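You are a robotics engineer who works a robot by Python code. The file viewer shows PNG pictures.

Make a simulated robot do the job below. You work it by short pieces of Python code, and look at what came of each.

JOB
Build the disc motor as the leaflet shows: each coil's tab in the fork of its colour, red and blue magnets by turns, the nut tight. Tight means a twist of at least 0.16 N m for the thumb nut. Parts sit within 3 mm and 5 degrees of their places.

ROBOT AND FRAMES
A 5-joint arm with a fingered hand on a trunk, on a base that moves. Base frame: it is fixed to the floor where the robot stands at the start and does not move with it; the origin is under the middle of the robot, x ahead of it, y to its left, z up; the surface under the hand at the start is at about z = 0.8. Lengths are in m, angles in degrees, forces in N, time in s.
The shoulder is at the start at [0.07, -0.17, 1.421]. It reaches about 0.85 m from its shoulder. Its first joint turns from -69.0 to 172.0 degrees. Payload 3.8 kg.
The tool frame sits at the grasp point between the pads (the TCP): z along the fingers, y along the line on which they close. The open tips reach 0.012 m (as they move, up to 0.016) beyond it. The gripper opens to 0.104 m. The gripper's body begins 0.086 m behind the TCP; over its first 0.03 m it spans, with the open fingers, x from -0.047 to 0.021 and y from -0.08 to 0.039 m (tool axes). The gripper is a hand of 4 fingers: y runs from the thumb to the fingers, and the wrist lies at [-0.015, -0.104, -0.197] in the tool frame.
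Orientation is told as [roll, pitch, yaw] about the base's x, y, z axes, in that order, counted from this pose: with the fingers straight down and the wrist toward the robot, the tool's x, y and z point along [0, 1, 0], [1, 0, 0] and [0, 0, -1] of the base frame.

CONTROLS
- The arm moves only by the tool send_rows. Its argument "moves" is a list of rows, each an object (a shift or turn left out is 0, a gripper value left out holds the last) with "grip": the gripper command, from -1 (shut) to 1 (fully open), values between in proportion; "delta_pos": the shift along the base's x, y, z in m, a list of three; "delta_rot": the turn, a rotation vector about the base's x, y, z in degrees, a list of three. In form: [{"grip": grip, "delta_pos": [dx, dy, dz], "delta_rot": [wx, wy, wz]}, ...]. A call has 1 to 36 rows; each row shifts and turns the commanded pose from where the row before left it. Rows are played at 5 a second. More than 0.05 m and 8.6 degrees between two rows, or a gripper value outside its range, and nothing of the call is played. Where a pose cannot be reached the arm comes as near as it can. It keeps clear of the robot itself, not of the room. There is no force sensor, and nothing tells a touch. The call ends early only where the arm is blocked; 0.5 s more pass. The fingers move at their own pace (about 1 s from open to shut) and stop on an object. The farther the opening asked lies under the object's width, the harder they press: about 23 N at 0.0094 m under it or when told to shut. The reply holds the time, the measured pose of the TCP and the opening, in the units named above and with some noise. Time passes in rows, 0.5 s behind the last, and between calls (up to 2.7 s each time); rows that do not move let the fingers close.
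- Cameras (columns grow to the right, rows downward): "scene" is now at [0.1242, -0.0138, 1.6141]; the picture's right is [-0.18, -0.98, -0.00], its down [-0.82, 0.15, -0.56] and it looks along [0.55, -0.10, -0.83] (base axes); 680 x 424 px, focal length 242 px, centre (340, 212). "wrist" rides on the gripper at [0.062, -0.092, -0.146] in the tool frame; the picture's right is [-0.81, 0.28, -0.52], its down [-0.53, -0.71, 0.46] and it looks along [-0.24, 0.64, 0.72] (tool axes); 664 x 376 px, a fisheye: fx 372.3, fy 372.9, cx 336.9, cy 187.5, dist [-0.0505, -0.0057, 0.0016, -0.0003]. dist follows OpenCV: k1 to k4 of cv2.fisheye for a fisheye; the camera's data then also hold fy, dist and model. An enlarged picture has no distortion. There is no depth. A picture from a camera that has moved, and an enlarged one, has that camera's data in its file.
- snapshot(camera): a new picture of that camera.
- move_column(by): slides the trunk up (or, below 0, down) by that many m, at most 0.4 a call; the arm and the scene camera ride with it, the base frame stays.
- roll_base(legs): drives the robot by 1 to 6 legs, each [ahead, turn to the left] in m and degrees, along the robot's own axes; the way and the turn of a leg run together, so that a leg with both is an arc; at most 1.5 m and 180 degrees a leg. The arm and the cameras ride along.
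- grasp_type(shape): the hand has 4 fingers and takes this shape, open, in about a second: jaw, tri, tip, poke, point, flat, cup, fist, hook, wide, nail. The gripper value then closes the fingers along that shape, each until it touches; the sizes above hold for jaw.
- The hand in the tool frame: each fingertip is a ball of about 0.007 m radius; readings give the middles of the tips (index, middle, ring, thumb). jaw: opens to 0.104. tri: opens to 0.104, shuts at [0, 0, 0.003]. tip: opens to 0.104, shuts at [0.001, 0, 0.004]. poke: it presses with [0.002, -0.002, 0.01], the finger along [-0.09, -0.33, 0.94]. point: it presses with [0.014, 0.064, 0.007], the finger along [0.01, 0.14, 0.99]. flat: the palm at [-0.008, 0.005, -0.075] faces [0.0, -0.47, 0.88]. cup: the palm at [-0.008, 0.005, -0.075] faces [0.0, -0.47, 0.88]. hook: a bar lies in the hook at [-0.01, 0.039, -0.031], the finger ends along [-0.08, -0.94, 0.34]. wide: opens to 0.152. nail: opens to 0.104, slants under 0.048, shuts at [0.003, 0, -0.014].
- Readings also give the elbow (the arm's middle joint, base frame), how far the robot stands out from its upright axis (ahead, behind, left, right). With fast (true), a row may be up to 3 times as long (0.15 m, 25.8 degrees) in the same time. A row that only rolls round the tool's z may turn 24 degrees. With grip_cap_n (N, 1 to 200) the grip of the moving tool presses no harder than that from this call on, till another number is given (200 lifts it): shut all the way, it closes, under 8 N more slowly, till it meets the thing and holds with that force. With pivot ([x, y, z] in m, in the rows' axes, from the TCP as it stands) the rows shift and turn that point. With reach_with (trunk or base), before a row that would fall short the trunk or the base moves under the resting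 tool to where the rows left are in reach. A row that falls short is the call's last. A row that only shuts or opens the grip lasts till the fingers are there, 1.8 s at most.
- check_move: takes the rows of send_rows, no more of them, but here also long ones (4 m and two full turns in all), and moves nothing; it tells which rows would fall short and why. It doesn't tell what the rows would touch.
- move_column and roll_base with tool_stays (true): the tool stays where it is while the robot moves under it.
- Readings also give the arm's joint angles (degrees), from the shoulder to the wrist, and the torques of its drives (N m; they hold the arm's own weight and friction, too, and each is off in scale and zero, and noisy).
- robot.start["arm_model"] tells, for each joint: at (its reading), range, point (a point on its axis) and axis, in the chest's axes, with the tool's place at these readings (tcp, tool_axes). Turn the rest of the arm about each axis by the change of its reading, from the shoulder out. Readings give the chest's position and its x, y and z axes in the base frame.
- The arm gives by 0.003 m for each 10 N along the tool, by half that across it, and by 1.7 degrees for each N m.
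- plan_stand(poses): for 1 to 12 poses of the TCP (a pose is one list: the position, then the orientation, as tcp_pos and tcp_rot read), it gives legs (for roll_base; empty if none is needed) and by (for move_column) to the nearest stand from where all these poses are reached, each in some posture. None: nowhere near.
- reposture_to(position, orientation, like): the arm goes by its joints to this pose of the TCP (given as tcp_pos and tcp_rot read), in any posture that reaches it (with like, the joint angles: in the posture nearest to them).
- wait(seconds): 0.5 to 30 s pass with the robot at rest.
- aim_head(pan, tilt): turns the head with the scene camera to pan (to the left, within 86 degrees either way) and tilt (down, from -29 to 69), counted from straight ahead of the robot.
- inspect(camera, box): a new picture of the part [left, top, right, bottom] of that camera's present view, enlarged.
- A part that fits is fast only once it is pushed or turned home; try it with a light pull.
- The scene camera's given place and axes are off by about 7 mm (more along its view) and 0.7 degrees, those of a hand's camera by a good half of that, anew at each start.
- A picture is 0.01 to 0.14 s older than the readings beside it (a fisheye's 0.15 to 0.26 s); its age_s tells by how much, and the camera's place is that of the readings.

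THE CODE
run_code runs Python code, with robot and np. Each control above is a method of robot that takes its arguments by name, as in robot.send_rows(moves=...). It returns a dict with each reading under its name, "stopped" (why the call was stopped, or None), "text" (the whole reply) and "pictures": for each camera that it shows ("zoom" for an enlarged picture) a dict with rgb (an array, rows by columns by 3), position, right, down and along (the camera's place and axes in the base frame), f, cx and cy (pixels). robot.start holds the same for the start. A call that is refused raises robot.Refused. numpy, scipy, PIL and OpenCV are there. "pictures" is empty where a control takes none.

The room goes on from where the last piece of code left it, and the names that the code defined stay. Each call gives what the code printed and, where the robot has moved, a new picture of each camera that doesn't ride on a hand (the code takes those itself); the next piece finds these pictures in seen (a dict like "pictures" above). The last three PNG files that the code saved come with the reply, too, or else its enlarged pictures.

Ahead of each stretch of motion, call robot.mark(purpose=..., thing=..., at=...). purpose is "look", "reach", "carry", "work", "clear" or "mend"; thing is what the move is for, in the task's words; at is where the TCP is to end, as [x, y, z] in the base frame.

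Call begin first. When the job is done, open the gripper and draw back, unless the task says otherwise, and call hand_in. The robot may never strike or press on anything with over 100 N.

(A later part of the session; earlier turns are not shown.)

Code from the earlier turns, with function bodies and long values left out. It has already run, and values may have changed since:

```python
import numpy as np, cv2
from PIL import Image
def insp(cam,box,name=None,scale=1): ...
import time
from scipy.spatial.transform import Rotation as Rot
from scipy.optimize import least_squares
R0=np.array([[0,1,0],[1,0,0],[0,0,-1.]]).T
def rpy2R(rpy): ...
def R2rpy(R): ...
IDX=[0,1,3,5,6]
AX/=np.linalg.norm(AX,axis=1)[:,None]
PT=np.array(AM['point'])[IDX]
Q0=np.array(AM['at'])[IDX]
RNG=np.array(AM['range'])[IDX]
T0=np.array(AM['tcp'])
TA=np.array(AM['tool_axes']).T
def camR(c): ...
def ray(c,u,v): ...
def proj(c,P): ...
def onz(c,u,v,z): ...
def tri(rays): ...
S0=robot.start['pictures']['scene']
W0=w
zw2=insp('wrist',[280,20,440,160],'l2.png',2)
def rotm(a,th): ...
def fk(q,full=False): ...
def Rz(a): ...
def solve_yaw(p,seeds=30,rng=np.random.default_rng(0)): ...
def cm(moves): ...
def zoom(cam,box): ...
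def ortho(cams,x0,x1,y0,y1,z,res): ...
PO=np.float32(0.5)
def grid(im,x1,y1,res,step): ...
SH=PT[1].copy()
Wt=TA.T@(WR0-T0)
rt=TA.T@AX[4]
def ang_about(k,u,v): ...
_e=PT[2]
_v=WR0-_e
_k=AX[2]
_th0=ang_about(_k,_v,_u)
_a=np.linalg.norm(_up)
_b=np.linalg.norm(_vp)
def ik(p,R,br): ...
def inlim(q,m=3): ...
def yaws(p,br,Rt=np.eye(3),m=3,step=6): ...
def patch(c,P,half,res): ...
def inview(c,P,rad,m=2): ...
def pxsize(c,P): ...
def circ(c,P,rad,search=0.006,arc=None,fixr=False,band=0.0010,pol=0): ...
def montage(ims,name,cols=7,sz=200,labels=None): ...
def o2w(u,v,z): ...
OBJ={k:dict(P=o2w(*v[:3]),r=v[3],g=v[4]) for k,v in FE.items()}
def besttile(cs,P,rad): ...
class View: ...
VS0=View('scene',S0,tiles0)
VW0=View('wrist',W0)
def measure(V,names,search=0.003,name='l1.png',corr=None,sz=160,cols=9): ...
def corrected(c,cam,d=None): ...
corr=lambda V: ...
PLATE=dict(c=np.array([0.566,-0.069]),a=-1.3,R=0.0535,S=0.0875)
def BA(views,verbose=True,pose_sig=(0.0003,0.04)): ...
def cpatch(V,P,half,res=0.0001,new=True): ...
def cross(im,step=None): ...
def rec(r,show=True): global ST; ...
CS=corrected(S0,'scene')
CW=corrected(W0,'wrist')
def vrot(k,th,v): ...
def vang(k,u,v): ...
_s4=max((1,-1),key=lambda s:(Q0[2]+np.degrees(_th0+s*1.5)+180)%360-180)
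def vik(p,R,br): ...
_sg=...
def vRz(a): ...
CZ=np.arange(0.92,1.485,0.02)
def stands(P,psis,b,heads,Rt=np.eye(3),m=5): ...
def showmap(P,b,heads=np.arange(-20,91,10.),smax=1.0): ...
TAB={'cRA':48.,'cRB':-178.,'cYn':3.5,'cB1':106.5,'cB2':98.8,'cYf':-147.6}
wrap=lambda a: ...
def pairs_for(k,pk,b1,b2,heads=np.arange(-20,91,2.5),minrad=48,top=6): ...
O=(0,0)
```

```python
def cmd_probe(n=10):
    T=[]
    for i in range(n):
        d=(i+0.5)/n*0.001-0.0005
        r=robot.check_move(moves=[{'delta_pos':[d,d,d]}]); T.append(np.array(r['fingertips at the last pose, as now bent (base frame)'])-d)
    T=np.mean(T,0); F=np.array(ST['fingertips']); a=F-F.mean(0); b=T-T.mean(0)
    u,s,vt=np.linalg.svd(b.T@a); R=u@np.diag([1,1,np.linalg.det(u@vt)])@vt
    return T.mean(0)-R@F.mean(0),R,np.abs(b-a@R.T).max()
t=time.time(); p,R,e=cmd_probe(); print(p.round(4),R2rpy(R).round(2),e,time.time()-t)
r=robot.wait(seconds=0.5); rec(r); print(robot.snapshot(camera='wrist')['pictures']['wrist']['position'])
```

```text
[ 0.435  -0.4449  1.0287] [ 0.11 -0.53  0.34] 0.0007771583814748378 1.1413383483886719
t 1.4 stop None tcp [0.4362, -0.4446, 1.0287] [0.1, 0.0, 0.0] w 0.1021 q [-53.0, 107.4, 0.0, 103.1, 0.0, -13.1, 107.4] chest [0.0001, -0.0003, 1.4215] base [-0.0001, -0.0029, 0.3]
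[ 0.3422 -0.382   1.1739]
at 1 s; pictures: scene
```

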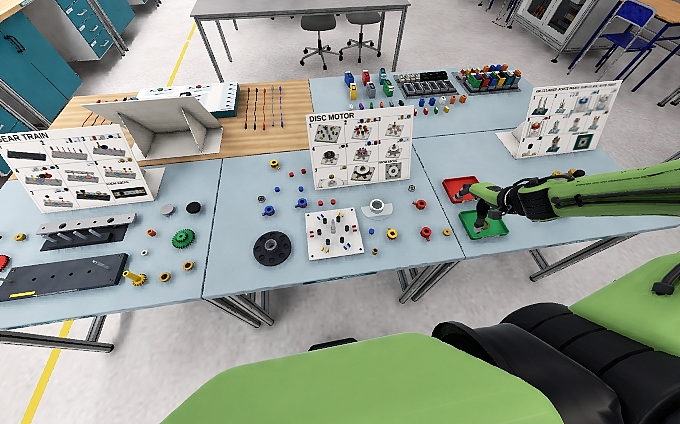

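```python
from scipy.interpolate import CubicSpline
def orth(M): u,s,vt=np.linalg.svd(M); return u@vt
def chest(): return np.array(ST['chest position']),orth(np.array(ST['chest axes']).T)
def stand(h,cz=None,b=None):
    c=chest()[0].copy()
    if cz is not None: c[2]=cz
    if b is not None: c[:2]=b
    return c,Rz(h)
def head(ch=None): R=(ch or chest())[1]; return np.degrees(np.arctan2(R[1,0],R[0,0]))
def qnow(): return np.array(ST['joint angles'])[IDX]
def fkw(q,ch=None):
    c,C=ch or chest(); p,R=fk(q); return c+C@p,C@R
def rv(R): return Rot.from_matrix(R).as_rotvec()
def solveq(q0,p,R,wy=0.3,ch=None,off=np.zeros(3),it=40):
    """joints that put the tool point off at p, and the tool as near to R as can be (wy: weight of yaw)"""
    c,C=ch or chest(); p=C.T@(np.array(p)-c); R=C.T@R; q=np.array(q0,float); W=np.array([300,300,300,1,1,wy])
    for _ in range(it):
        Rr=np.eye(3); t=np.zeros(3); ax=[];pt=[]
        for i in range(5):
            ax.append(Rr@AX[i]); pt.append(Rr@PT[i]+t); Ri=rotm(AX[i],np.radians(q[i]-Q0[i])); t=Rr@(PT[i]-Ri@PT[i])+t; Rr=Rr@Ri
        Rt=Rr@TA; pp=Rr@T0+t+Rt@off; ax=np.array(ax)
        # split the error into yaw and tilt
        E=R@Rt.T; yw=np.arctan2(E[1,0]-E[0,1],E[0,0]+E[1,1]); tl=rv(rotm(np.array([0,0,1.]),-yw)@E)
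        e=np.r_[p-pp,tl[0],tl[1],yw]; J=np.r_[np.cross(ax,pp-np.array(pt)).T,ax.T]
        A=J*W[:,None]; dq=np.linalg.solve(A.T@A+1e-3*np.eye(5),A.T@(e*W)); n=np.abs(dq).max()
        q+=np.degrees(dq*min(1,0.15/max(n,1e-9)))
        if n<1e-6: break
    return q,np.r_[e[:3]*1e3,np.degrees(e[3:])]
def up(psi,tilt=(0,0)): return Rz(psi)@R0@Rot.from_rotvec(np.radians([tilt[0],tilt[1],0])).as_matrix()
def yawof(R): return np.degrees(np.arctan2(R[1,1]+(-R[0,0]),R[0,1]+R[1,0]))
def tiltof(R): return np.degrees(rv(up(yawof(R)).T@R))[:2]
def rounded(pts,rad=0.03,ds=0.002):
    pts=[np.array(p,float) for p in pts]; out=[pts[0]]
    def line(a,b):
        n=max(1,int(np.linalg.norm(b-a)/ds)); return [a+(b-a)*i/n for i in range(1,n+1)]
    for i in range(1,len(pts)-1):
        a,b,c=pts[i-1:i+2]; la=np.linalg.norm(a-b); lc=np.linalg.norm(c-b); r_=rad[i-1] if np.ndim(rad) else rad
        s=b+(a-b)/la*min(r_,la*(0.5 if i>1 else 0.8)); e=b+(c-b)/lc*min(r_,lc*(0.5 if i<len(pts)-2 else 0.8)); out+=line(out[-1],s)
        n=max(3,int(2*r_/ds)); out+=[(1-t)**2*s+2*t*(1-t)*b+t*t*e for t in np.arange(1,n+1)/n]
    out+=line(out[-1],pts[-1]); return np.array(out)
def cpath(q0,q1,via=(),rad=0.03,wy=0.3,ch=None,mode='yaw',ds=0.003):
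    """joint path whose TCP runs through via; ends exactly at q1"""
    p0,Ra=fkw(q0,ch); p1,Rb=fkw(q1,ch); P=rounded([p0,*via,p1],rad,ds); n=len(P)
    if n<8: return np.array([q0+(q1-q0)*t for t in np.linspace(0,1,9)])
    d=np.diff(P,axis=0); s=np.r_[0,np.cumsum(np.hypot(np.hypot(d[:,0],d[:,1]),0.1*d[:,2])+1e-9)]; s/=s[-1]; Q=[np.array(q0,float)]
    ya=yawof(Ra); yb=ya+wrap(yawof(Rb)-ya); ta,tb=tiltof(Ra),tiltof(Rb)
    for i in range(1,n):
        R=up(ya+(yb-ya)*s[i],ta+(tb-ta)*s[i]) if mode=='yaw' else fkw(q0+(q1-q0)*s[i],ch)[1]
        Q.append(solveq(Q[-1],P[i],R,wy,ch,it=12)[0])
    Q=np.array(Q); assert np.abs(Q[-1]-q1).max()<0.5,('path ends elsewhere',Q[-1],q1); Q[-1]=q1; return Q
def jpath(qs,n=120):
    qs=np.array(qs,float); s=np.r_[0,np.cumsum(np.linalg.norm(np.diff(qs,axis=0),axis=1))]
    return CubicSpline(s/s[-1],qs,bc_type='natural')(np.linspace(0,1,n))
def timed(Q,v=0.04,om=7.5,acc=0.45,vend=None,ch=None):
    F=[fkw(q,ch) for q in Q]; P=np.array([f[0] for f in F]); dp=np.linalg.norm(np.diff(P,axis=0),axis=1); da=np.array([np.degrees(np.linalg.norm(rv(F[i+1][1]@F[i][1].T))) for i in range(len(F)-1)])
    vv=np.full(len(dp),v)
    if vend is not None: rem=np.cumsum(dp[::-1])[::-1]; vv=np.minimum(v,vend+0.35*np.maximum(rem-0.012,0))
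    u=np.r_[0,np.cumsum(np.maximum.reduce([dp/vv,da/om,np.abs(np.diff(Q,axis=0)).max(1)/10])+1e-9)]; L=u[-1]
    g=np.linspace(0,L,400); m=(g[1:]+g[:-1])/2; sp=np.minimum(1,np.sqrt(2*acc*np.minimum(m,L-m))); T=np.r_[0,np.cumsum(np.diff(g)/sp)]; n=max(1,int(np.ceil(T[-1])))
    uu=np.interp(np.arange(n+1)/n*T[-1],T,g); return np.stack([np.interp(uu,u,Q[:,j]) for j in range(5)],1)
def describe(Q,ch=None,step=1):
    for i,q in enumerate(Q):
        if i%step==0 or i==len(Q)-1: p,R=fkw(q,ch); print(i,p.round(3),'yaw %.1f'%yawof(R),tiltof(R).round(1),q.round(0))
def mkrows(Q,grip=None,start=None,ch=None):
    F=[fkw(q,ch) for q in Q]
    if start is not None: F[0]=start
    rows=[]; n=len(Q)-1
    for i in range(n):
        r={'delta_pos':(F[i+1][0]-F[i][0]).tolist(),'delta_rot':np.degrees(rv(F[i+1][1]@F[i][1].T)).tolist()}
        if grip is not None: r['grip']=float(grip)
        rows.append(r)
    return rows
def g_of(w): return float(np.clip(w/0.104*2-1,-1,1))
def pair(P1,P2,D,psi,q1,q2,ch1,ch2,wt=1.0,wp=0.02):
    br=lambda q:0 if q is None else q
    def f(x):
        out=[]
        for P,a,ch,b in ((P1,x[0],ch1,q1),(P2,x[0]+D,ch2,q2)): out.append(30*ik(ch[1].T@(P-ch[0]),ch[1].T@up(a,x[1:3]),b)[1])
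        return np.r_[out,wt*x[1:3],wp*(x[0]-psi)]
    x=least_squares(f,[psi,0,0]).x
    return x[0],x[1:3],[ik(ch[1].T@(P-ch[0]),ch[1].T@up(a,x[1:3]),b)[0] for P,a,ch,b in ((P1,x[0],ch1,q1),(P2,x[0]+D,ch2,q2))]
print(yawof(up(33)),tiltof(up(33,(2,3))))
for h in (15,18,20,22,24):
    ch=stand(h); a,tl,qq=pair(OBJ['cRB']['P']-[0,0,0.004],OBJ['p-90']['P']-[0,0,0.007],86.7,-85,0,0,ch,ch); print(h,round(a,1),tl.round(2),qq[0].round(),qq[1].round())
```

```text
33.0 [2. 3.]
15 -89.9 [4.92 0.04] [  6.  32.  61. -74.  99.] [  7.  10.  78. -54.  20.]
18 -89.5 [2.38 0.02] [  3.  34.  62. -75. 103.] [  3.  13.  80. -51.  24.]
20 -88.8 [0.7 0. ] [  0.  35.  63. -75. 105.] [  0.  15.  82. -49.  27.]
22 -87.9 [-0.97 -0.01] [ -2.  36.  64. -74. 107.] [ -2.  17.  83. -47.  29.]
24 -86.6 [-2.58 -0.01] [ -5.  37.  65. -74. 109.] [ -5.  20.  84. -44.  32.]
at 1 s; pictures: none, as the robot has not moved
```

```python
robot.mark(purpose='reach',thing='red coil',at=[0.493,-0.409,0.82])
rec(robot.roll_base(legs=[[0,21]])); print(ST['chest axes'],head())
def camtcp(c):
    """TCP as given by the wrist camera's stated place, with the mount as at the start"""
    R=camR(c)@MR.T; return np.array(c['position'])-R@MP,R
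_R=rpy2R(robot.start['tcp_rot']); MR=_R.T@camR(W0); MP=_R.T@(W0['position']-np.array(robot.start['tcp_pos']))
def compare(c):
    p,R=camtcp(c); Rr=rpy2R(ST['tcp_rot']); pm,Rm=fkw(qnow())
    print('cam-read',((p-ST['tcp_pos'])*1e3).round(2),np.degrees(rv(R@Rr.T)).round(2),'| model-read',((pm-ST['tcp_pos'])*1e3).round(2),np.degrees(rv(Rm@Rr.T)).round(2))
VS1=View('scene'); VW1=View('wrist'); compare(VW1.base); print(VS1.base['position'])
measure(VS1,list(OBJ),0.004,'l1.png',corr); measure(VW1,list(OBJ),0.004,'l2.png',corr)
Image.fromarray(VW1.base['rgb']).resize((1328,752),Image.LANCZOS).save('l3.png')
```

```text
t 3.5 stop None tcp [0.5644, -0.2638, 1.0279] [0.0, 0.0, 20.7] w 0.1021 q [-53.0, 107.3, 0.0, 103.1, 0.0, -13.1, 107.3] chest [0.0001, -0.0005, 1.4215] base [0.001, -0.0006, 20.6]
[[0.9359, 0.3523, 0.0002], [-0.3523, 0.9359, 0.0004], [0.0, -0.0004, 1.0]] 20.62779656035473
cam-read [0.5  0.94 1.27] [ 0.19  0.13 -0.1 ] | model-read [-0.85  0.46  1.4 ] [ 0.01 -0.01 -0.07]
[0.1209 0.0306 1.6141]
at 4 s; pictures: scene, l1.png, l2.png, l3.png
```

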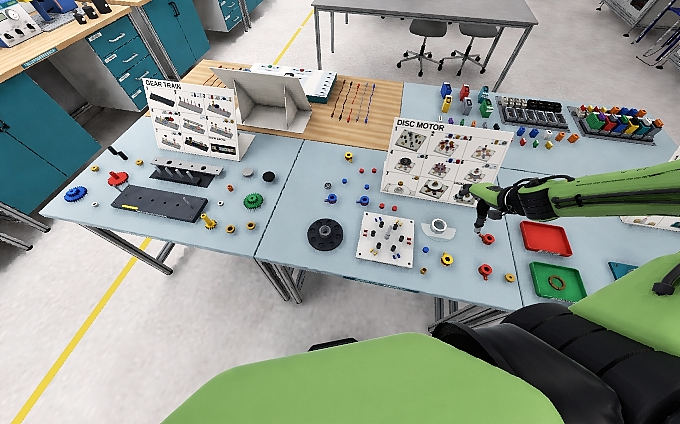

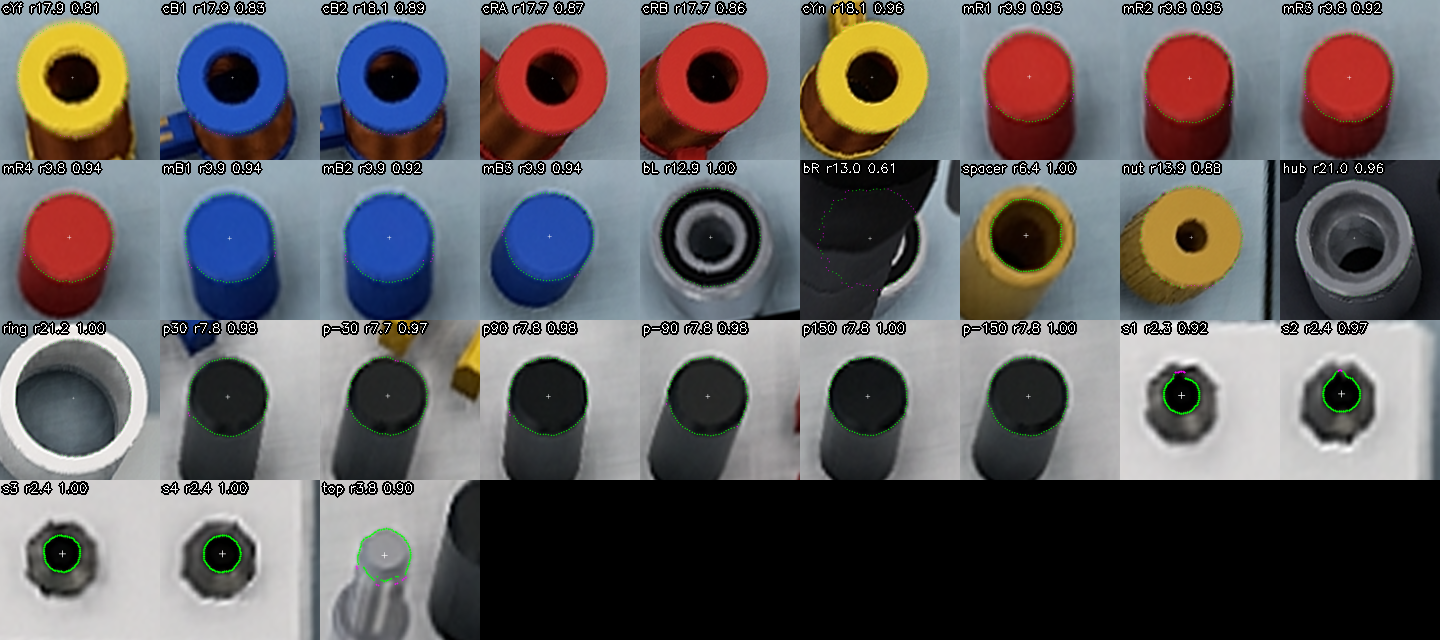

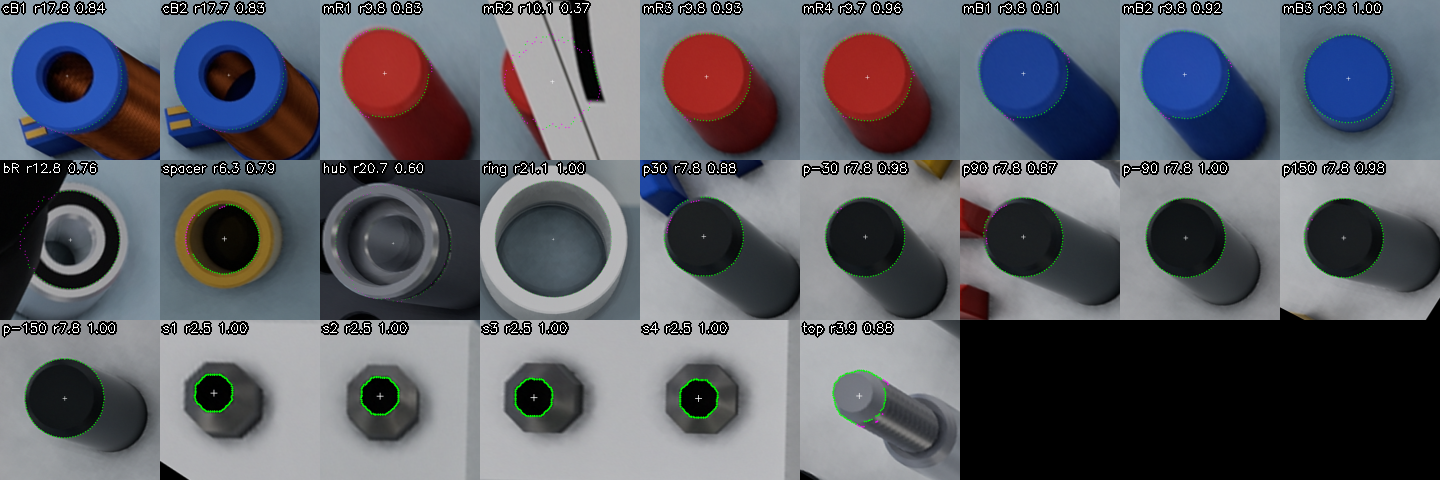

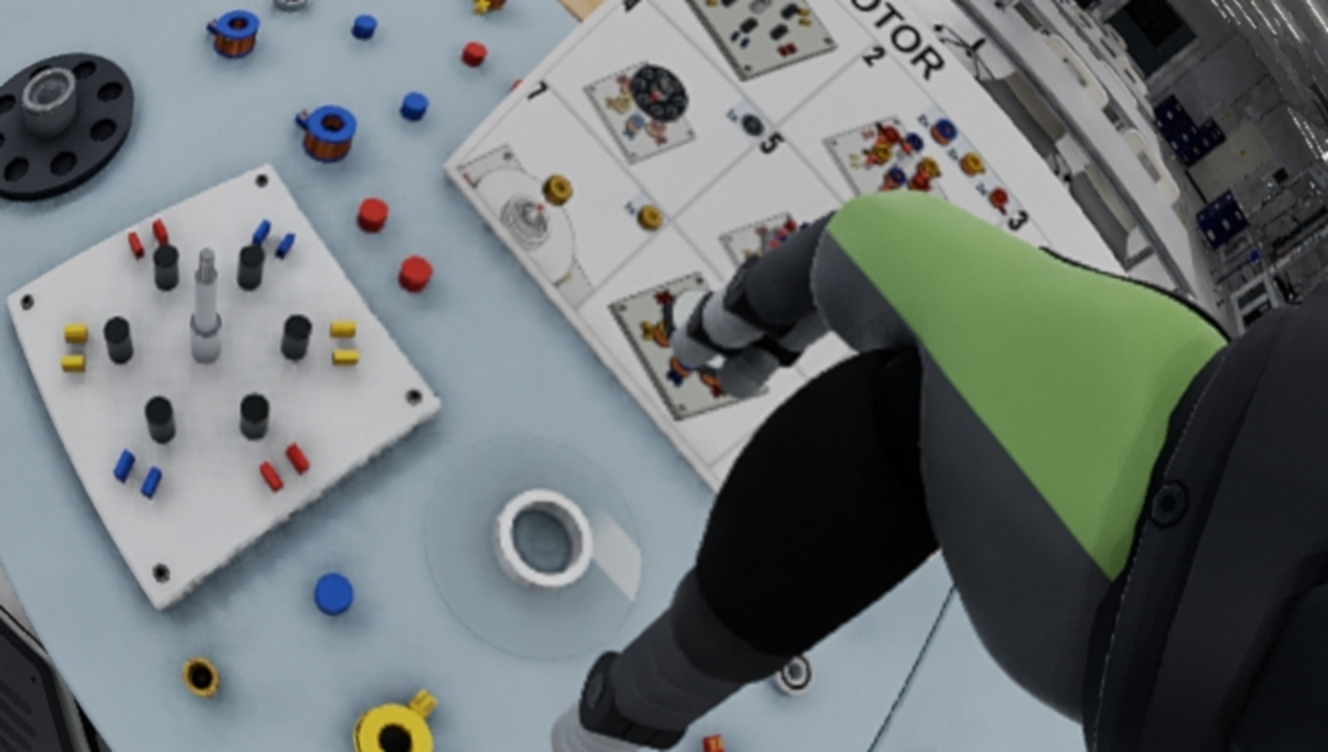

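```python
VS1.obs.pop('bR',None); VW1.obs.pop('hub',None); VW1.obs.pop('bR',None)
VIEWS=[VS0,VW0,VS1,VW1]; BA(VIEWS,2,pose_sig=(0.0001,0.01))
_c=np.array(robot.start['chest position']); _C=orth(np.array(robot.start['chest axes']).T); _R=_C@orth(TA); MR=_R.T@camR(W0); MP=_R.T@(W0['position']-(_c+_C@T0)); print(MP)
compare(VW1.base)
ch=chest(); psi,tl,(qa,qb)=pair(OBJ['cRB']['P']-[0,0,0.004],OBJ['p-90']['P']-[0,0,0.007],wrap(-90+PLATE['a']-TAB['cRB']),-88,0,0,ch,ch); print(psi,tl,qa,qb)
qh,e=solveq(qa,OBJ['cRB']['P']+[0,0,0.045],up(psi,tl)); print(qh,e.round(2))
Q=timed(jpath([qnow(),qh])); describe(Q)
print(cm(mkrows(Q)))
```

```text
cost 24.2 n 430
scene [-3.22  7.4  -6.8  -0.22  0.22 -0.16] +- [0.94 2.53 2.93 0.06 0.13 0.18]
wrist [ 1.37  1.19 -1.38  0.11 -0.04 -0.03] +- [2.71 2.13 3.45 0.12 0.11 0.15]
plate [ 0.5538 -0.0659] [3.48 2.07] -1.26 [0.0518 0.0867]
{'bear': (0.8114, 12.93), 'coil': (0.8222, 18.0), 'hub': (0.8389, 20.94), 'mag': (0.8138, 9.88), 'nut': (0.8179, 13.97), 'post': (0.837, 7.87), 'ring': (0.818, 21.3), 'screw': (0.8175, 2.46), 'spacer': (0.8219, 6.34), 'top': (0.8996, 3.91)} sd z [4.4 4.3 8.2 4.3 4.4 4.2 4.3 4.3 4.3 4. ]
scene [ 0.05 -0.01  0.02 -0.    0.01 -0.  ] {'cYf': 0.03, 'cB1': 0.1, 'cB2': 0.34, 'cRA': 0.14, 'cRB': 0.13, 'cYn': 0.22, 'mR1': 0.05, 'mR2': 0.14, 'mR3': 0.17, 'mR4': 0.28, 'mB1': 0.06, 'mB2': 0.07, 'mB3': 0.08, 'bL': 0.02, 'bR': 0.09, 'spacer': 0.02, 'nut': 0.26, 'hub': 0.01, 'ring': 0.25, 'p30': 0.12, 'p-30': 0.08, 'p90': 0.05, 'p-90': 0.07, 'p150': 0.02, 'p-150': 0.04, 's1': 0.08, 's2': 0.12, 's3': 0.07, 's4': 0.05, 'top': 0.05}
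wrist [ 0.02 -0.09 -0.14  0.01 -0.    0.01] {'cRA': 0.07, 'cRB': 0.07, 'cYn': 0.15, 'mR4': 0.1, 'mB3': 0.06, 'bR': 0.03, 'spacer': 0.06, 'nut': 0.14, 'ring': 0.07, 'p30': 0.06, 'p-30': 0.07, 'p90': 0.11, 'p-90': 0.05, 'p-150': 0.11, 's2': 0.19, 's4': 0.12}
scene [-0.05  0.01 -0.03  0.   -0.01  0.  ] {'cYf': 0.04, 'cB1': 0.12, 'cB2': 0.12, 'cRA': 0.1, 'cRB': 0.1, 'cYn': 0.27, 'mR1': 0.02, 'mR2': 0.14, 'mR3': 0.03, 'mR4': 0.09, 'mB1': 0.19, 'mB2': 0.09, 'mB3': 0.04, 'bL': 0.02, 'spacer': 0.09, 'nut': 0.12, 'hub': 0.01, 'ring': 0.15, 'p30': 0.1, 'p-30': 0.07, 'p90': 0.12, 'p-90': 0.01, 'p150': 0.08, 'p-150': 0.08, 's1': 0.1, 's2': 0.09, 's3': 0.16, 's4': 0.09, 'top': 0.16}
wrist [-0.02  0.09  0.14 -0.01  0.   -0.01] {'cB1': 0.11, 'cB2': 0.14, 'mR1': 0.01, 'mR3': 0.05, 'mR4': 0.07, 'mB1': 0.08, 'mB2': 0.03, 'mB3': 0.06, 'spacer': 0.07, 'ring': 0.11, 'p30': 0.12, 'p-30': 0.02, 'p90': 0.11, 'p-90': 0.06, 'p150': 0.08, 'p-150': 0.07, 's1': 0.16, 's2': 0.17, 's3': 0.1, 's4': 0.09, 'top': 0.06}
[ 0.06267725 -0.09287929 -0.14444886]
cam-read [-0.53  0.57  2.14] [ 0.1   0.09 -0.09] | model-read [-0.85  0.46  1.4 ] [ 0.01 -0.01 -0.07]
-88.12701448223682 [0.2307007  0.00134792] [ -0.8304766   35.20551231  63.65571725 -74.08278824 105.70258413] [ -0.34634275  15.71552195  82.20908155 -48.18154199  26.89383244]
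[ -4.94768851  38.59580923  76.47894544 -84.437469   107.31239729] [-0.   -0.    0.    3.63 -1.17 -0.39]
0 [ 0.564 -0.263  1.029] yaw 20.6 [-0.  0.] [-53. 107. 103. -13. 107.]
1 [ 0.57  -0.27   1.032] yaw 18.9 [-1.2 -0.5] [-52. 106. 103. -14. 107.]
2 [ 0.584 -0.288  1.037] yaw 14.5 [-4.1 -1.5] [-50. 104. 102. -17. 107.]
3 [ 0.599 -0.314  1.045] yaw 8.2 [-8.  -2.4] [-48. 100. 100. -21. 107.]
4 [ 0.612 -0.34   1.05 ] yaw 1.6 [-11.7  -2.7] [-45.  96.  99. -25. 107.]
5 [ 0.62  -0.368  1.054] yaw -5.2 [-14.9  -2.4] [-42.  92.  97. -29. 107.]
6 [ 0.624 -0.394  1.056] yaw -12.2 [-17.7  -1.7] [-40.  88.  96. -33. 107.]
7 [ 0.623 -0.42   1.054] yaw -19.5 [-19.9  -0.5] [-37.  84.  94. -37. 107.]
8 [ 0.62  -0.444  1.049] yaw -26.9 [-21.4   1. ] [-34.  80.  92. -42. 107.]
9 [ 0.612 -0.464  1.041] yaw -34.4 [-22.1   2.6] [-31.  76.  91. -46. 107.]
10 [ 0.601 -0.481  1.028] yaw -42.0 [-22.    4.1] [-28.  71.  89. -50. 107.]
11 [ 0.588 -0.493  1.011] yaw -49.6 [-21.1   5.5] [-25.  67.  87. -55. 107.]
12 [ 0.573 -0.498  0.99 ] yaw -57.0 [-19.4   6.4] [-22.  62.  86. -60. 107.]
13 [ 0.556 -0.496  0.967] yaw -64.3 [-17.    6.7] [-18.  58.  84. -65. 107.]
14 [ 0.538 -0.486  0.941] yaw -71.2 [-13.9   6.3] [-15.  53.  82. -70. 107.]
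15 [ 0.521 -0.467  0.914] yaw -77.7 [-10.4   4.9] [-11.  48.  80. -75. 107.]
16 [ 0.505 -0.441  0.889] yaw -83.2 [-6.9  2.8] [ -8.  43.  78. -80. 107.]
17 [ 0.495 -0.419  0.873] yaw -86.5 [-4.5  0.8] [ -6.  40.  77. -83. 107.]
18 [ 0.491 -0.409  0.867] yaw -87.7 [-3.6  0. ] [ -5.  39.  76. -84. 107.]
every row is in reach
at 4 s; pictures: scene
```

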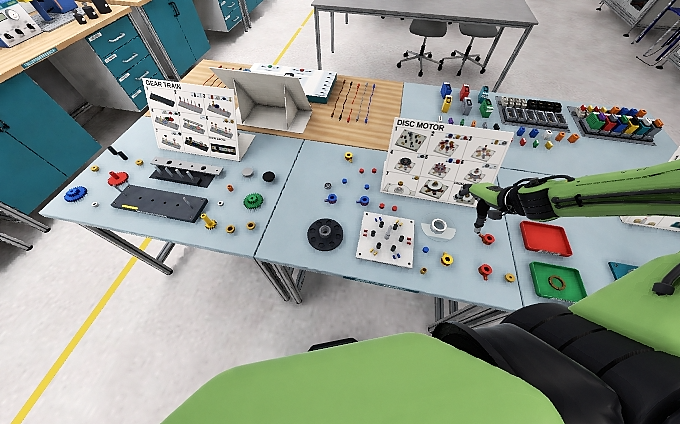

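```python
QC=Q0.copy(); GRIP=1.0
def send(rows,**kw):
    global GRIP
    for i in range(0,len(rows),36):
        part=rows[i:i+36]
        r=rec(robot.send_rows(moves=part,**kw),show=(i+36>=len(rows)))
        for x in part: GRIP=x.get('grip',GRIP)
        if r['stopped']: print('STOPPED',r['stopped']); print(r['text']); raise RuntimeError('stopped')
    return r
def run(Q,grip=None,pre=(),post=(),check=True,**kw):
    global QC
    assert np.abs(Q[0]-QC).max()<1e-3,(Q[0],QC)
    assert np.all(Q>RNG[:,0]) and np.all(Q<RNG[:,1]),'joint limit'
    rows=list(pre)+mkrows(Q,grip)+list(post)
    if check:
        t=cm(rows[:36]); assert t.startswith('every row'),t
    r=send(rows,**kw); QC=Q[-1].copy(); print('q-qc',(qnow()-QC).round(2)); return r
Q=timed(jpath([QC,qh]))
r=run(Q,g_of(0.058)); print(ST['fingertips']); print(r['pictures'].keys())
VW2=View('wrist'); compare(VW2.base)
p,R=camtcp(VW2.base); pc,Rc=fkw(QC); print('cam-cmd',((p-pc)*1e3).round(2),np.degrees(rv(R@Rc.T)).round(2))
measure(VW2,list(OBJ),0.006,'l2.png',corr)
Image.fromarray(VW2.base['rgb']).resize((1328,752),Image.LANCZOS).save('l3.png')
```

```text
t 7.6 stop None tcp [0.4907, -0.4116, 0.8644] [0.1, -3.5, -87.7] w 0.058 q [-5.0, 38.6, 0.0, 75.9, 0.0, -83.8, 107.5] chest [0.0004, -0.0002, 1.4215] base [0.001, -0.0006, 20.6]
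q-qc [-0.05  0.   -0.58  0.64  0.19]
[[0.0086, 0.0361, 0.0042], [-0.0089, 0.0369, 0.0039], [-0.0248, -0.0076, -0.0555], [0.0003, -0.0372, 0.002]]
dict_keys([])
cam-read [0.07 0.39 1.84] [-0.14 -0.1  -0.09] | model-read [0.23 0.37 0.52] [-0.1  -0.04 -0.13]
cam-cmd [-0.77 -2.14 -0.89] [-0.04 -0.18 -0.07]
at 8 s; pictures: scene, l2.png, l3.png
```

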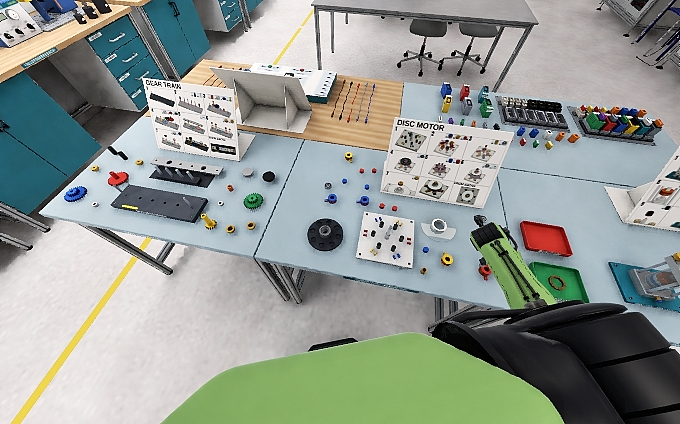

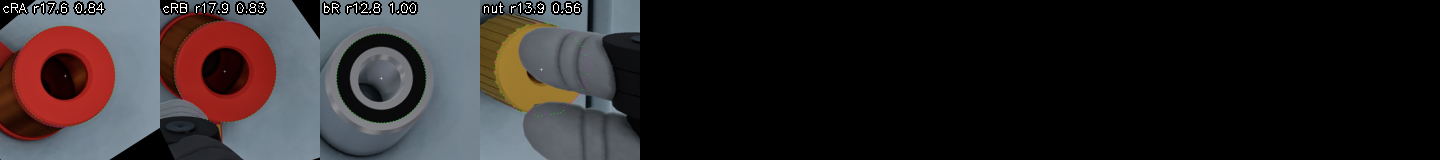

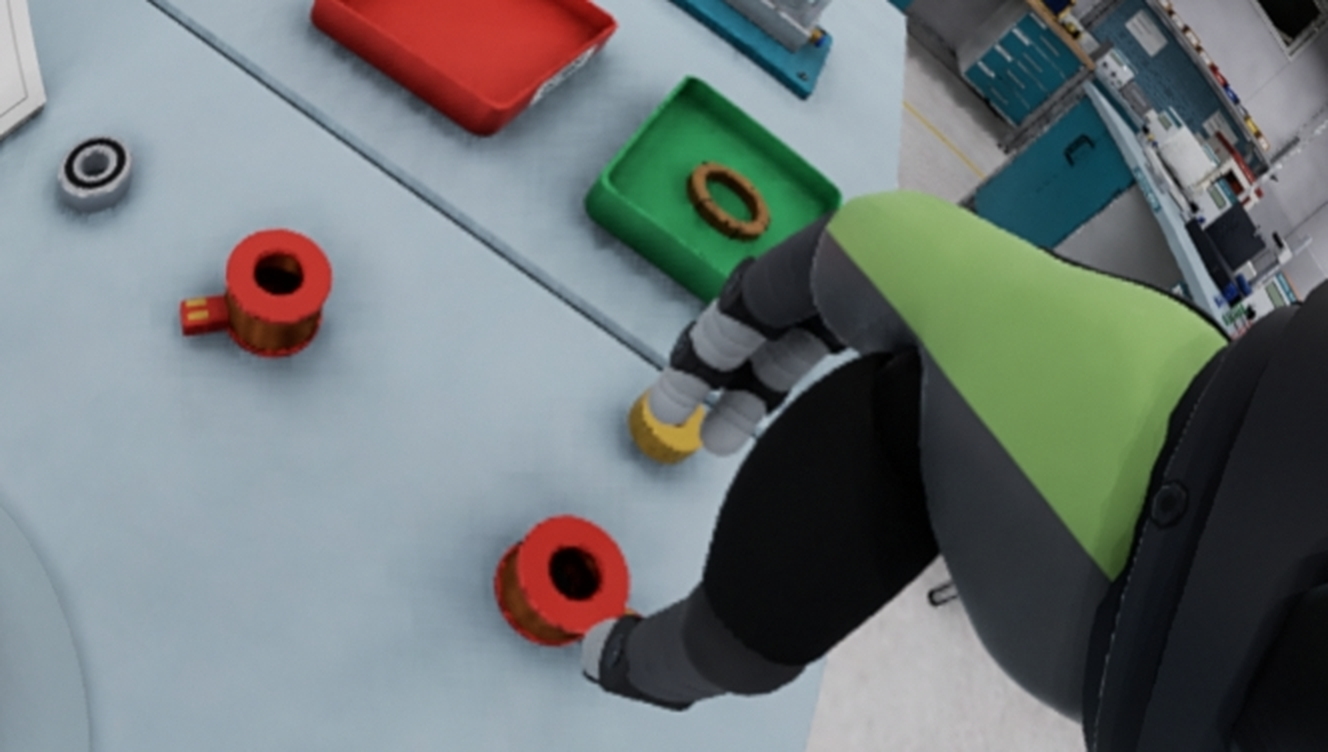

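```python
VS2=View('scene'); measure(VS2,[k for k in OBJ if k not in('cRB','nut','cRA','bR')],0.002,None,corr)
VIEWS+=[VW2,VS2]; BA(VIEWS,1,pose_sig=(0.0002,0.02)); print(VW2.dv*1e3)
def draw_ball(im,c,P,r,col=(0,255,0),s=1):
    d=P-c['position']; d/=np.linalg.norm(d); a=np.cross(d,[0,0,1.]); a/=np.linalg.norm(a); b=np.cross(d,a); t=np.linspace(0,2*np.pi,40)
    uv=proj(c,P+r*(np.outer(np.cos(t),a)+np.outer(np.sin(t),b)))*s; cv2.polylines(im,[np.round((uv-0.5)*16).astype(np.int32)],True,col,1,cv2.LINE_AA,4)
def draw_circ(im,c,P,r,col=(0,255,0),s=1,R=np.eye(3)):
    t=np.linspace(0,2*np.pi,60); uv=proj(c,P+r*np.stack([np.cos(t),np.sin(t),0*t],1)@R.T)*s; cv2.polylines(im,[np.round((uv-0.5)*16).astype(np.int32)],True,col,1,cv2.LINE_AA,4)
def big(z,s=2): return cv2.resize(z['rgb'],None,fx=s,fy=s,interpolation=cv2.INTER_CUBIC)
z=zoom('wrist',[240,175,410,360]); im=big(z); c=corrected(z,'wrist'); p,R=camtcp(z)
for f in ST['fingertips']: draw_ball(im,c,p+R@np.array(f),0.007,s=2)
draw_circ(im,c,OBJ['cRB']['P'],0.018,s=2); draw_circ(im,c,OBJ['cRB']['P']-[0,0,0.02],0.018,s=2)
Image.fromarray(im).save('l1.png')
print(cmd_probe()[0]-fkw(QC)[0], OBJ['cRB']['P'])
```

```text
cost 29.6 n 558
scene [-4.85  6.53 -6.04 -0.26  0.14 -0.32] +- [0.89 1.91 2.67 0.06 0.06 0.07]
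wrist [ 0.99 -0.97  1.    0.14 -0.14 -0.2 ] +- [1.54 1.49 2.17 0.06 0.06 0.06]
plate [ 0.5559 -0.0635] [0.48 0.43] -1.08 [0.052  0.0869]
{'bear': (0.8083, 13.0), 'coil': (0.8191, 18.09), 'hub': (0.8344, 21.04), 'mag': (0.8108, 9.91), 'nut': (0.8145, 14.05), 'post': (0.8344, 7.89), 'ring': (0.8151, 21.38), 'screw': (0.8148, 2.46), 'spacer': (0.8192, 6.37), 'top': (0.8973, 3.92)} sd z [3.1 3.  6.8 3.  3.2 3.  3.1 3.  3.  3. ]
[ 0.08433167 -0.14343106 -0.16410032  0.11731042 -0.03825472  0.03367398]
[-0.00054328 -0.00060577 -0.00145055] [ 0.4946014  -0.40837837  0.81909529]
at 8 s; pictures: scene, l1.png
```

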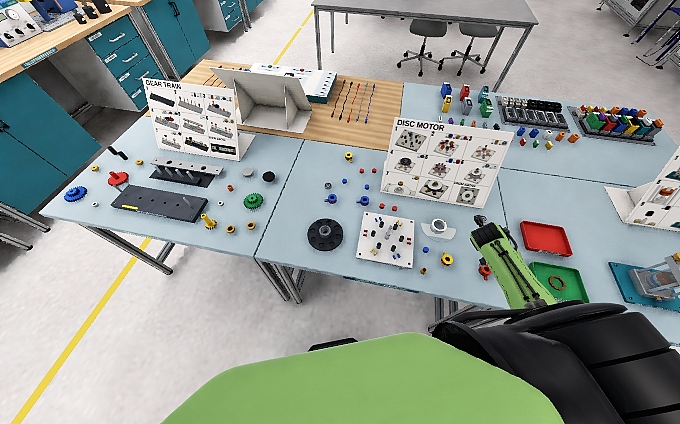

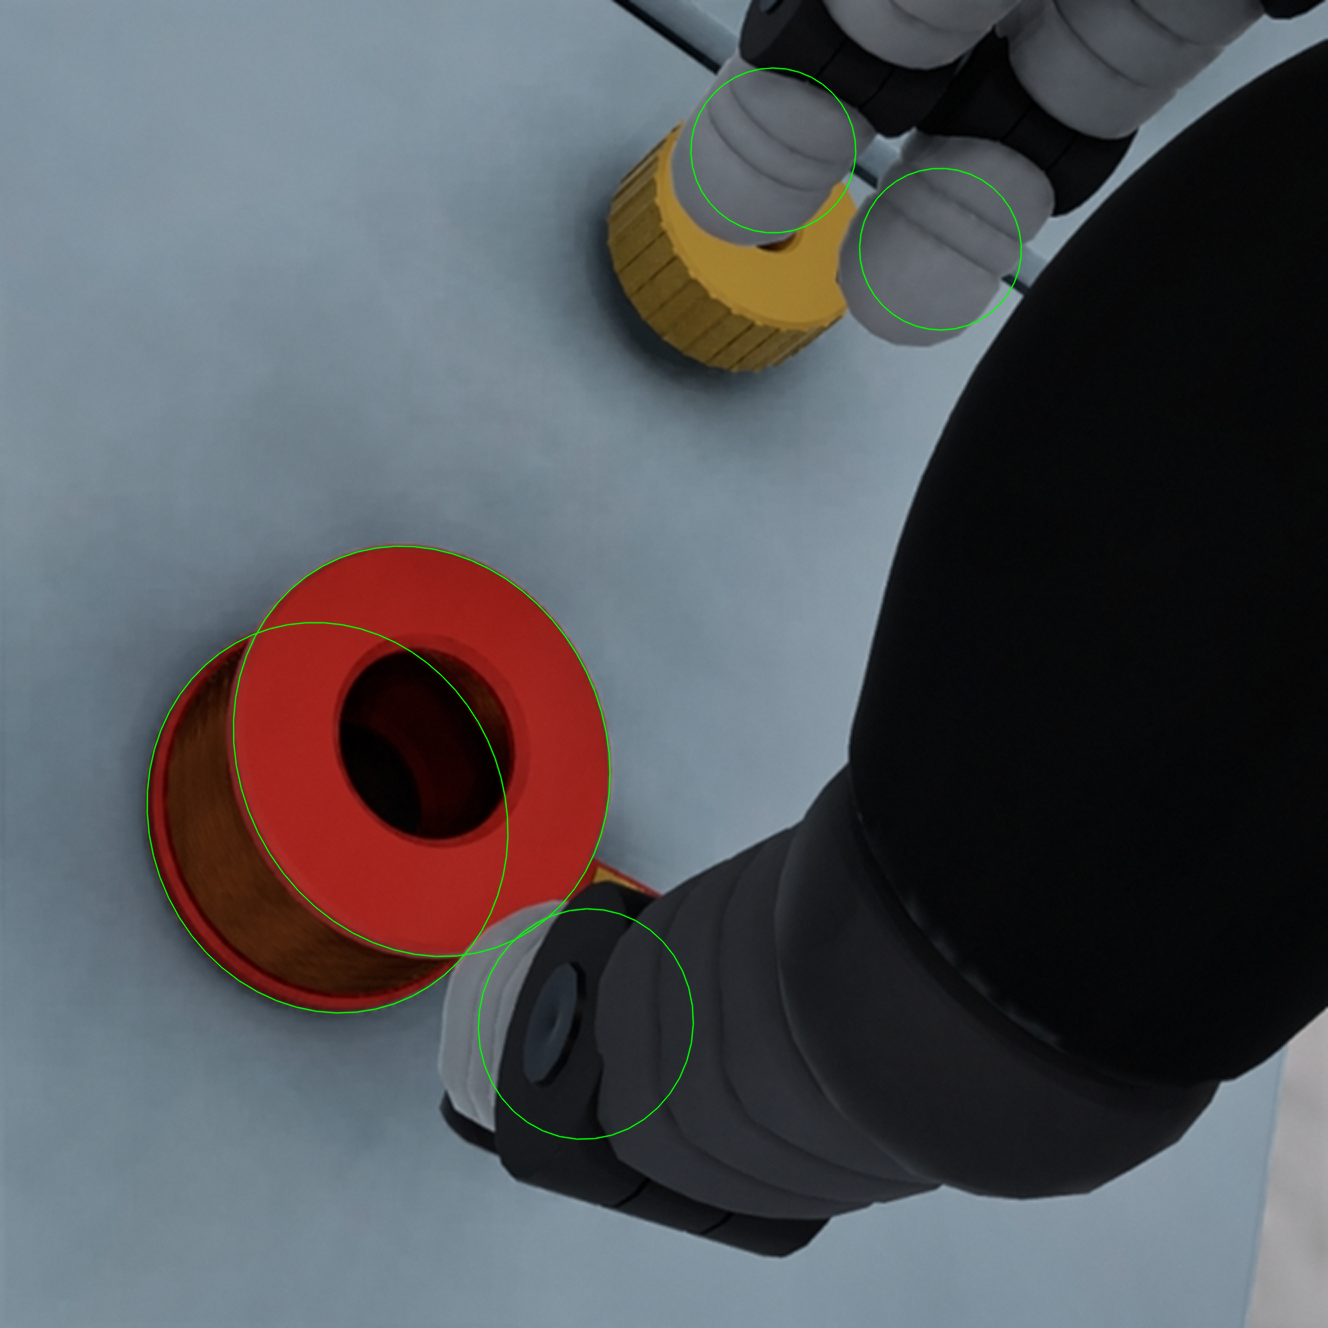

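```python
MP=np.array([0.062,-0.092,-0.146]); ZT=0.7995
def tcp(c=None):
    c=c or robot.snapshot(camera='wrist')['pictures']['wrist']; return camtcp(c)
def upd(show=True):
    global ERR,RERR,TP,TR
    TP,TR=tcp(); pc,Rc=fkw(QC); ERR=TP-pc; RERR=TR@Rc.T
    if show: print('tcp',TP.round(4),'yaw %.2f'%yawof(TR),'tilt',tiltof(TR).round(2),'err',(ERR*1e3).round(2),np.degrees(rv(RERR)).round(2))
upd()
def goal(q0,p,R,off=np.zeros(3),wy=0.3,ch=None): return solveq(q0,np.array(p)-ERR,RERR.T@R,wy,ch,np.array(off,float))
k='cRB'; Pg=OBJ[k]['P']-[0,0,0.0035]
ch=chest(); psi,tl,(qa,qb)=pair(Pg-ERR,OBJ['p-90']['P']-[0,0,0.004]-ERR,wrap(-90+PLATE['a']-TAB[k]),-88,0,0,ch,ch)
qa,e=goal(qa,Pg,up(psi,tl),off=[0,0.0008,0]); print(psi,tl,e.round(2))
Q=timed(cpath(QC,qa),v=0.02); describe(Q)
robot.mark(purpose='reach',thing='red coil',at=Pg.tolist())
run(Q); upd(); print('miss',((TP+TR@[0,0.0008,0]-Pg)*1e3).round(2))
```

```text
tcp [ 0.4914 -0.4104  0.8646] yaw -87.79 tilt [-3.65  0.19] err [-0.12 -1.33 -2.5 ] [-0.04 -0.18 -0.07]
-88.28282980764827 [0.48074195 0.00324125] [-0. -0.  0.  0. -0. -0.]
0 [ 0.492 -0.409  0.867] yaw -87.7 [-3.6  0. ] [ -5.  39.  76. -84. 107.]
1 [ 0.492 -0.409  0.863] yaw -87.8 [-3.2  0. ] [ -5.  38.  75. -84. 107.]
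2 [ 0.493 -0.408  0.851] yaw -87.9 [-2.2 -0. ] [ -4.  37.  72. -81. 107.]
3 [ 0.494 -0.407  0.834] yaw -88.1 [-0.8 -0.1] [ -2.  36.  68. -78. 106.]
4 [ 0.494 -0.406  0.822] yaw -88.2 [ 0.2 -0.2] [ -0.  35.  64. -75. 105.]
5 [ 0.495 -0.406  0.818] yaw -88.2 [ 0.5 -0.2] [  0.  35.  63. -74. 105.]
t 9.1 stop None tcp [0.4951, -0.4074, 0.8168] [-0.3, 0.6, -88.1] w 0.058 q [0.2, 35.0, 0.0, 62.6, 0.0, -74.0, 105.0] chest [0.0003, -0.0002, 1.4215] base [0.001, -0.0006, 20.6]
q-qc [ 0.18  0.05 -0.43  0.26 -0.26]
tcp [ 0.4946 -0.4066  0.8169] yaw -88.14 tilt [ 0.49 -0.12] err [-0.05 -0.33 -1.31] [-0.04 -0.04  0.09]
miss [-0.    0.94  1.25]
at 9 s; pictures: scene
```

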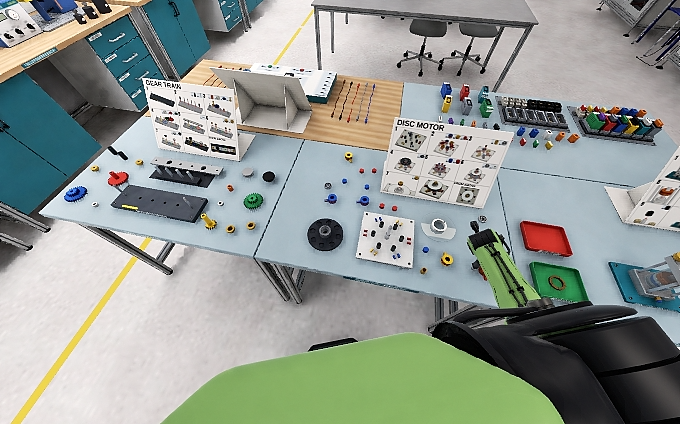

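```python
def wz(box=(260,175,420,335)): return zoom('wrist',box)
def overlay(z,circles=(),tips=True,s=1):
    im=big(z,s) if s!=1 else z['rgb'].copy(); c=corrected(z,'wrist'); p,R=camtcp(z)
    if tips:
        for i in (0,1,3): draw_ball(im,c,p+R@np.array(ST['fingertips'][i]),0.007,(255,255,0),s)
    for P,r_ in circles: draw_circ(im,c,np.array(P),r_,s=s)
    return im
za=wz(); ia=overlay(za,[(OBJ[k]['P'],0.018),(OBJ[k]['P']-[0,0,0.02],0.018)])
send([{'grip':-1}],grip_cap_n=15); print(ST['fingertips']); upd()
zb=wz(); ib=overlay(zb,[(OBJ[k]['P'],0.018),(OBJ[k]['P']-[0,0,0.02],0.018)])
Image.fromarray(np.hstack([ia,ib])).save('l1.png')
VS=View('scene'); uv=proj(corr(VS),OBJ[k]['P'])[0]; insp('scene',[int(uv[0]-50),int(uv[1]-40),int(uv[0]+50),int(uv[1]+25)],'l2.png',1.5)
```

```text
t 10.8 stop None tcp [0.4951, -0.4078, 0.8169] [-0.3, 0.6, -88.1] w 0.0266 q [0.1, 35.0, 0.0, 62.7, 0.0, -74.0, 105.1] chest [0.0004, -0.0003, 1.4215] base [0.001, -0.0006, 20.6]
[[0.0093, 0.0188, 0.0038], [-0.0091, 0.0192, 0.0046], [-0.0253, -0.0071, -0.0569], [-0.0003, -0.0236, 0.0031]]
tcp [ 0.4945 -0.407   0.8169] yaw -88.13 tilt [ 0.45 -0.12] err [-0.15 -0.7  -1.14] [-0.08 -0.06  0.09]
at 11 s; pictures: scene, l1.png, l2.png
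```

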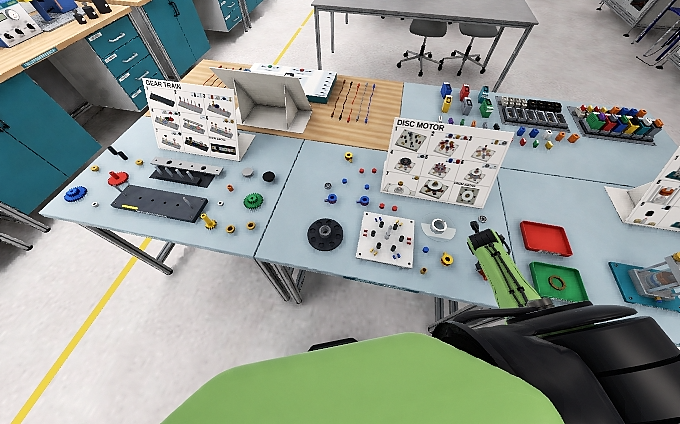

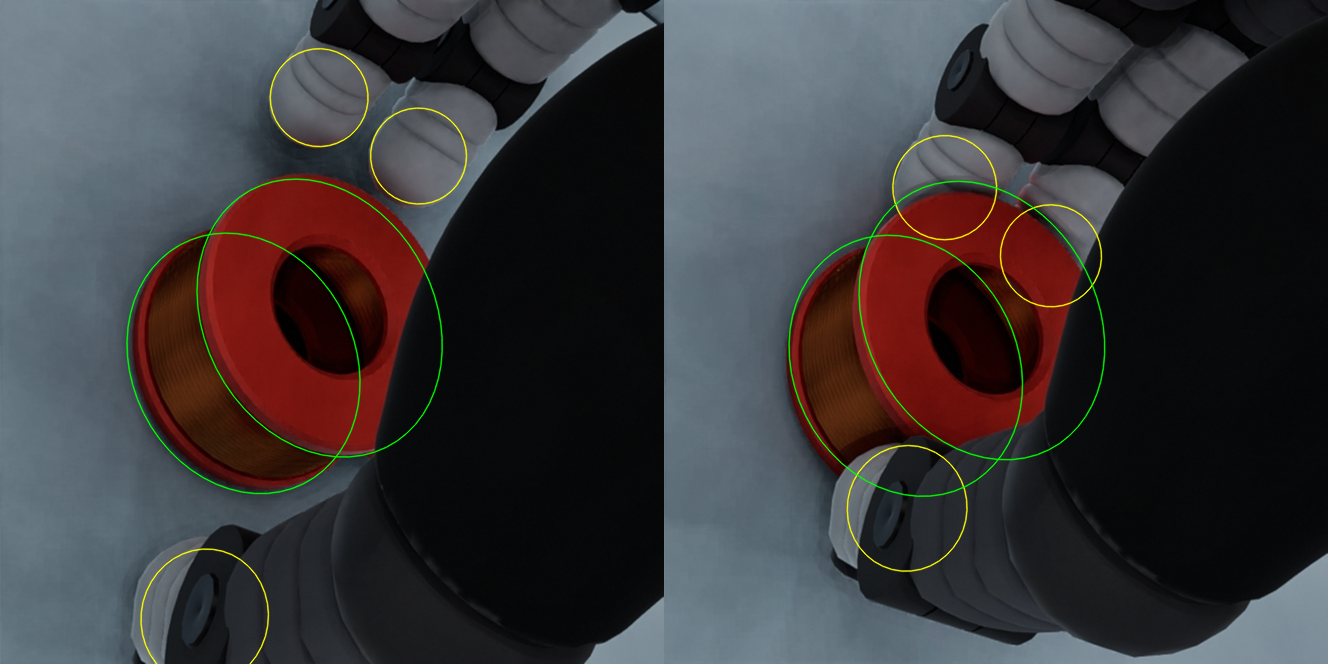

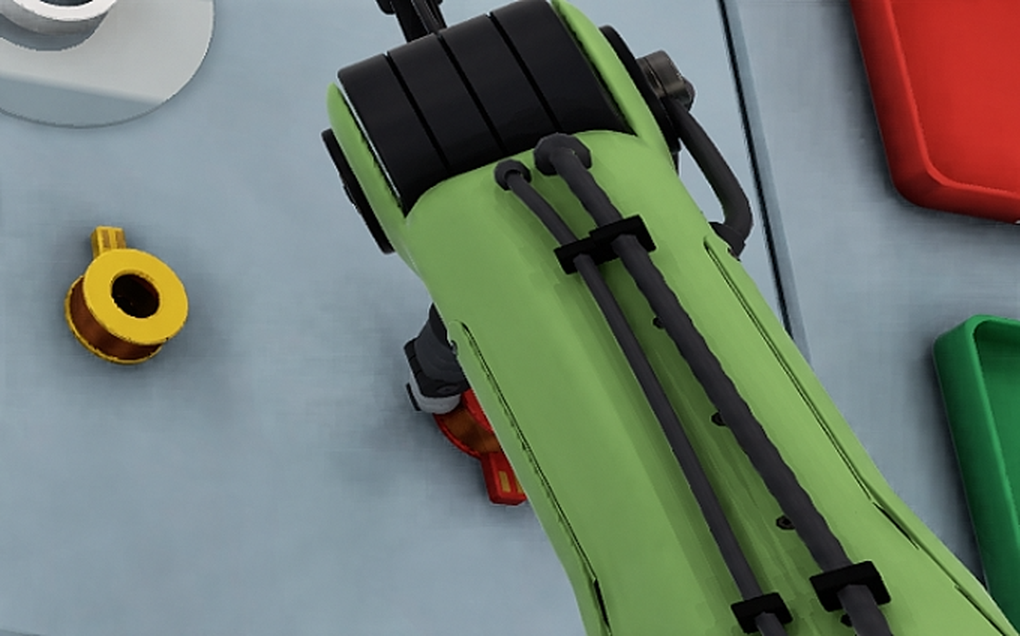

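```python
def fit_rings(c,P,R,rings,free=(1,1,1,0,0),band=0.0012,mask=None,iters=(1,0.6,0.4),vis=None,s=1,prior=None):
    """c: corrected picture. rings: (radius, height, side) about the axis R[:,2] through P; side 1: near half only, -1: far half, 0: all. Fits shift and tilt."""
    F=cv2.GaussianBlur(np.sqrt(c['rgb'].astype(np.float32)+6)*16,(0,0),1.3); gu=cv2.Sobel(F,cv2.CV_32F,1,0); gv=cv2.Sobel(F,cv2.CV_32F,0,1)
    P=np.array(P,float); v=R.T@(c['position']-P); a0=np.arctan2(v[1],v[0]); L=[];Tn=[]
    for r_,h,side in rings:
        if side==0: A=np.arange(0,360,4.)
        elif isinstance(side,tuple): A=np.arange(side[0],side[1],4.)
        else: A=np.arange(-70,71,4.)+(0 if side>0 else 180)
        A=a0+np.radians(A); L.append(np.stack([r_*np.cos(A),r_*np.sin(A),h+0*A],1)); Tn.append(np.stack([-np.sin(A),np.cos(A),0*A],1))
    ri=np.concatenate([[i]*len(l) for i,l in enumerate(L)]); L=np.vstack(L); Tn=np.vstack(Tn); fr=np.array(free,bool); x=np.zeros(5); ppm=c['f']/((P-c['position'])@c['along'])
    def pose(x): return P+x[:3],Rot.from_rotvec([x[3],x[4],0]).as_matrix()@R
    for it in iters:
        p,Rr=pose(x); uv=proj(c,p+L@Rr.T); t=proj(c,p+(L+1e-4*Tn)@Rr.T)-uv; t/=np.linalg.norm(t,axis=1)[:,None]; n=np.stack([t[:,1],-t[:,0]],1)
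        ss=np.arange(-band*it*ppm,band*it*ppm+.01,0.25); U=(uv[None,:,0]+ss[:,None]*n[:,0]-PO).astype(np.float32); V=(uv[None,:,1]+ss[:,None]*n[:,1]-PO).astype(np.float32)
        a=cv2.remap(gu,U,V,cv2.INTER_LINEAR); b=cv2.remap(gv,U,V,cv2.INTER_LINEAR); G=np.linalg.norm(a*n[None,:,0,None]+b*n[None,:,1,None],axis=2); Gt=np.linalg.norm(a*t[None,:,0,None]+b*t[None,:,1,None],axis=2)
        kk=G.argmax(0); j=np.arange(len(kk)); ok=(kk>0)&(kk<len(ss)-1)&(G[kk,j]>10)&(Gt[kk,j]<0.4*G[kk,j]); E=uv+ss[kk][:,None]*n
        if mask is not None: ok&=~mask[np.clip(E[:,1].astype(int),0,mask.shape[0]-1),np.clip(E[:,0].astype(int),0,mask.shape[1]-1)]
        def f(y):
            xx=x.copy(); xx[fr]=y; p,Rr=pose(xx); e=((proj(c,p+L[ok]@Rr.T)-E[ok])*n[ok]).sum(1)/ppm*1e3
            return e if prior is None else np.r_[e,0.1*xx[fr]/np.array(prior)[fr]]
        so=least_squares(f,x[fr],loss='cauchy',f_scale=0.12,x_scale=np.array([1e-3]*3+[0.02]*2)[fr]); x[fr]=so.x
    e=so.fun[:ok.sum()]; p,Rr=pose(x)
    if vis is not None:
        for (u,v_),ee in zip(E[ok],e): cv2.circle(vis,(int(round((u*s-.5)*16)),int(round((v_*s-.5)*16))),20,(0,255,0) if abs(ee)<0.2 else (255,0,255),-1,cv2.LINE_AA,4)
    info=[(int((np.abs(e[ri[ok]==i])<0.2).sum()),round(float(np.median(e[ri[ok]==i])),2) if (ri[ok]==i).any() else None) for i in range(len(rings))]
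    return p,Rr,info
# the coil's profile, from the close view before the grip
ca=corrected(za,'wrist')
for rings in ([(0.018,0,-1)],):
    pass
ia=big(za); P0=OBJ['cRB']['P']+[0,0,0.001]
for name,rg in (('top far',[(0.018,0,(110,260))]),('bore',[(0.0087,0,0)]),('bottom',[(0.018,-0.020,1)])):
    p,_,info=fit_rings(ca,P0,np.eye(3),rg,(1,1,0,0,0),vis=ia,s=2); print(name,((p-P0)*1e3).round(2),info)
Image.fromarray(ia).save('l1.png')
ims=[cross(cpatch(V,OBJ['cRB']['P']-[0,0,0.0125],0.04),100) for V in (VS1,VS)]; montage(ims,'l2.png',2,700)
```

```text
top far [-0.29 -0.57  0.  ] [(21, 0.0)]
bore [ 0.1  -0.56  0.  ] [(40, -0.12)]
bottom [-0.18 -0.34  0.  ] [(35, -0.01)]
at 11 s; pictures: l1.png, l2.png
```

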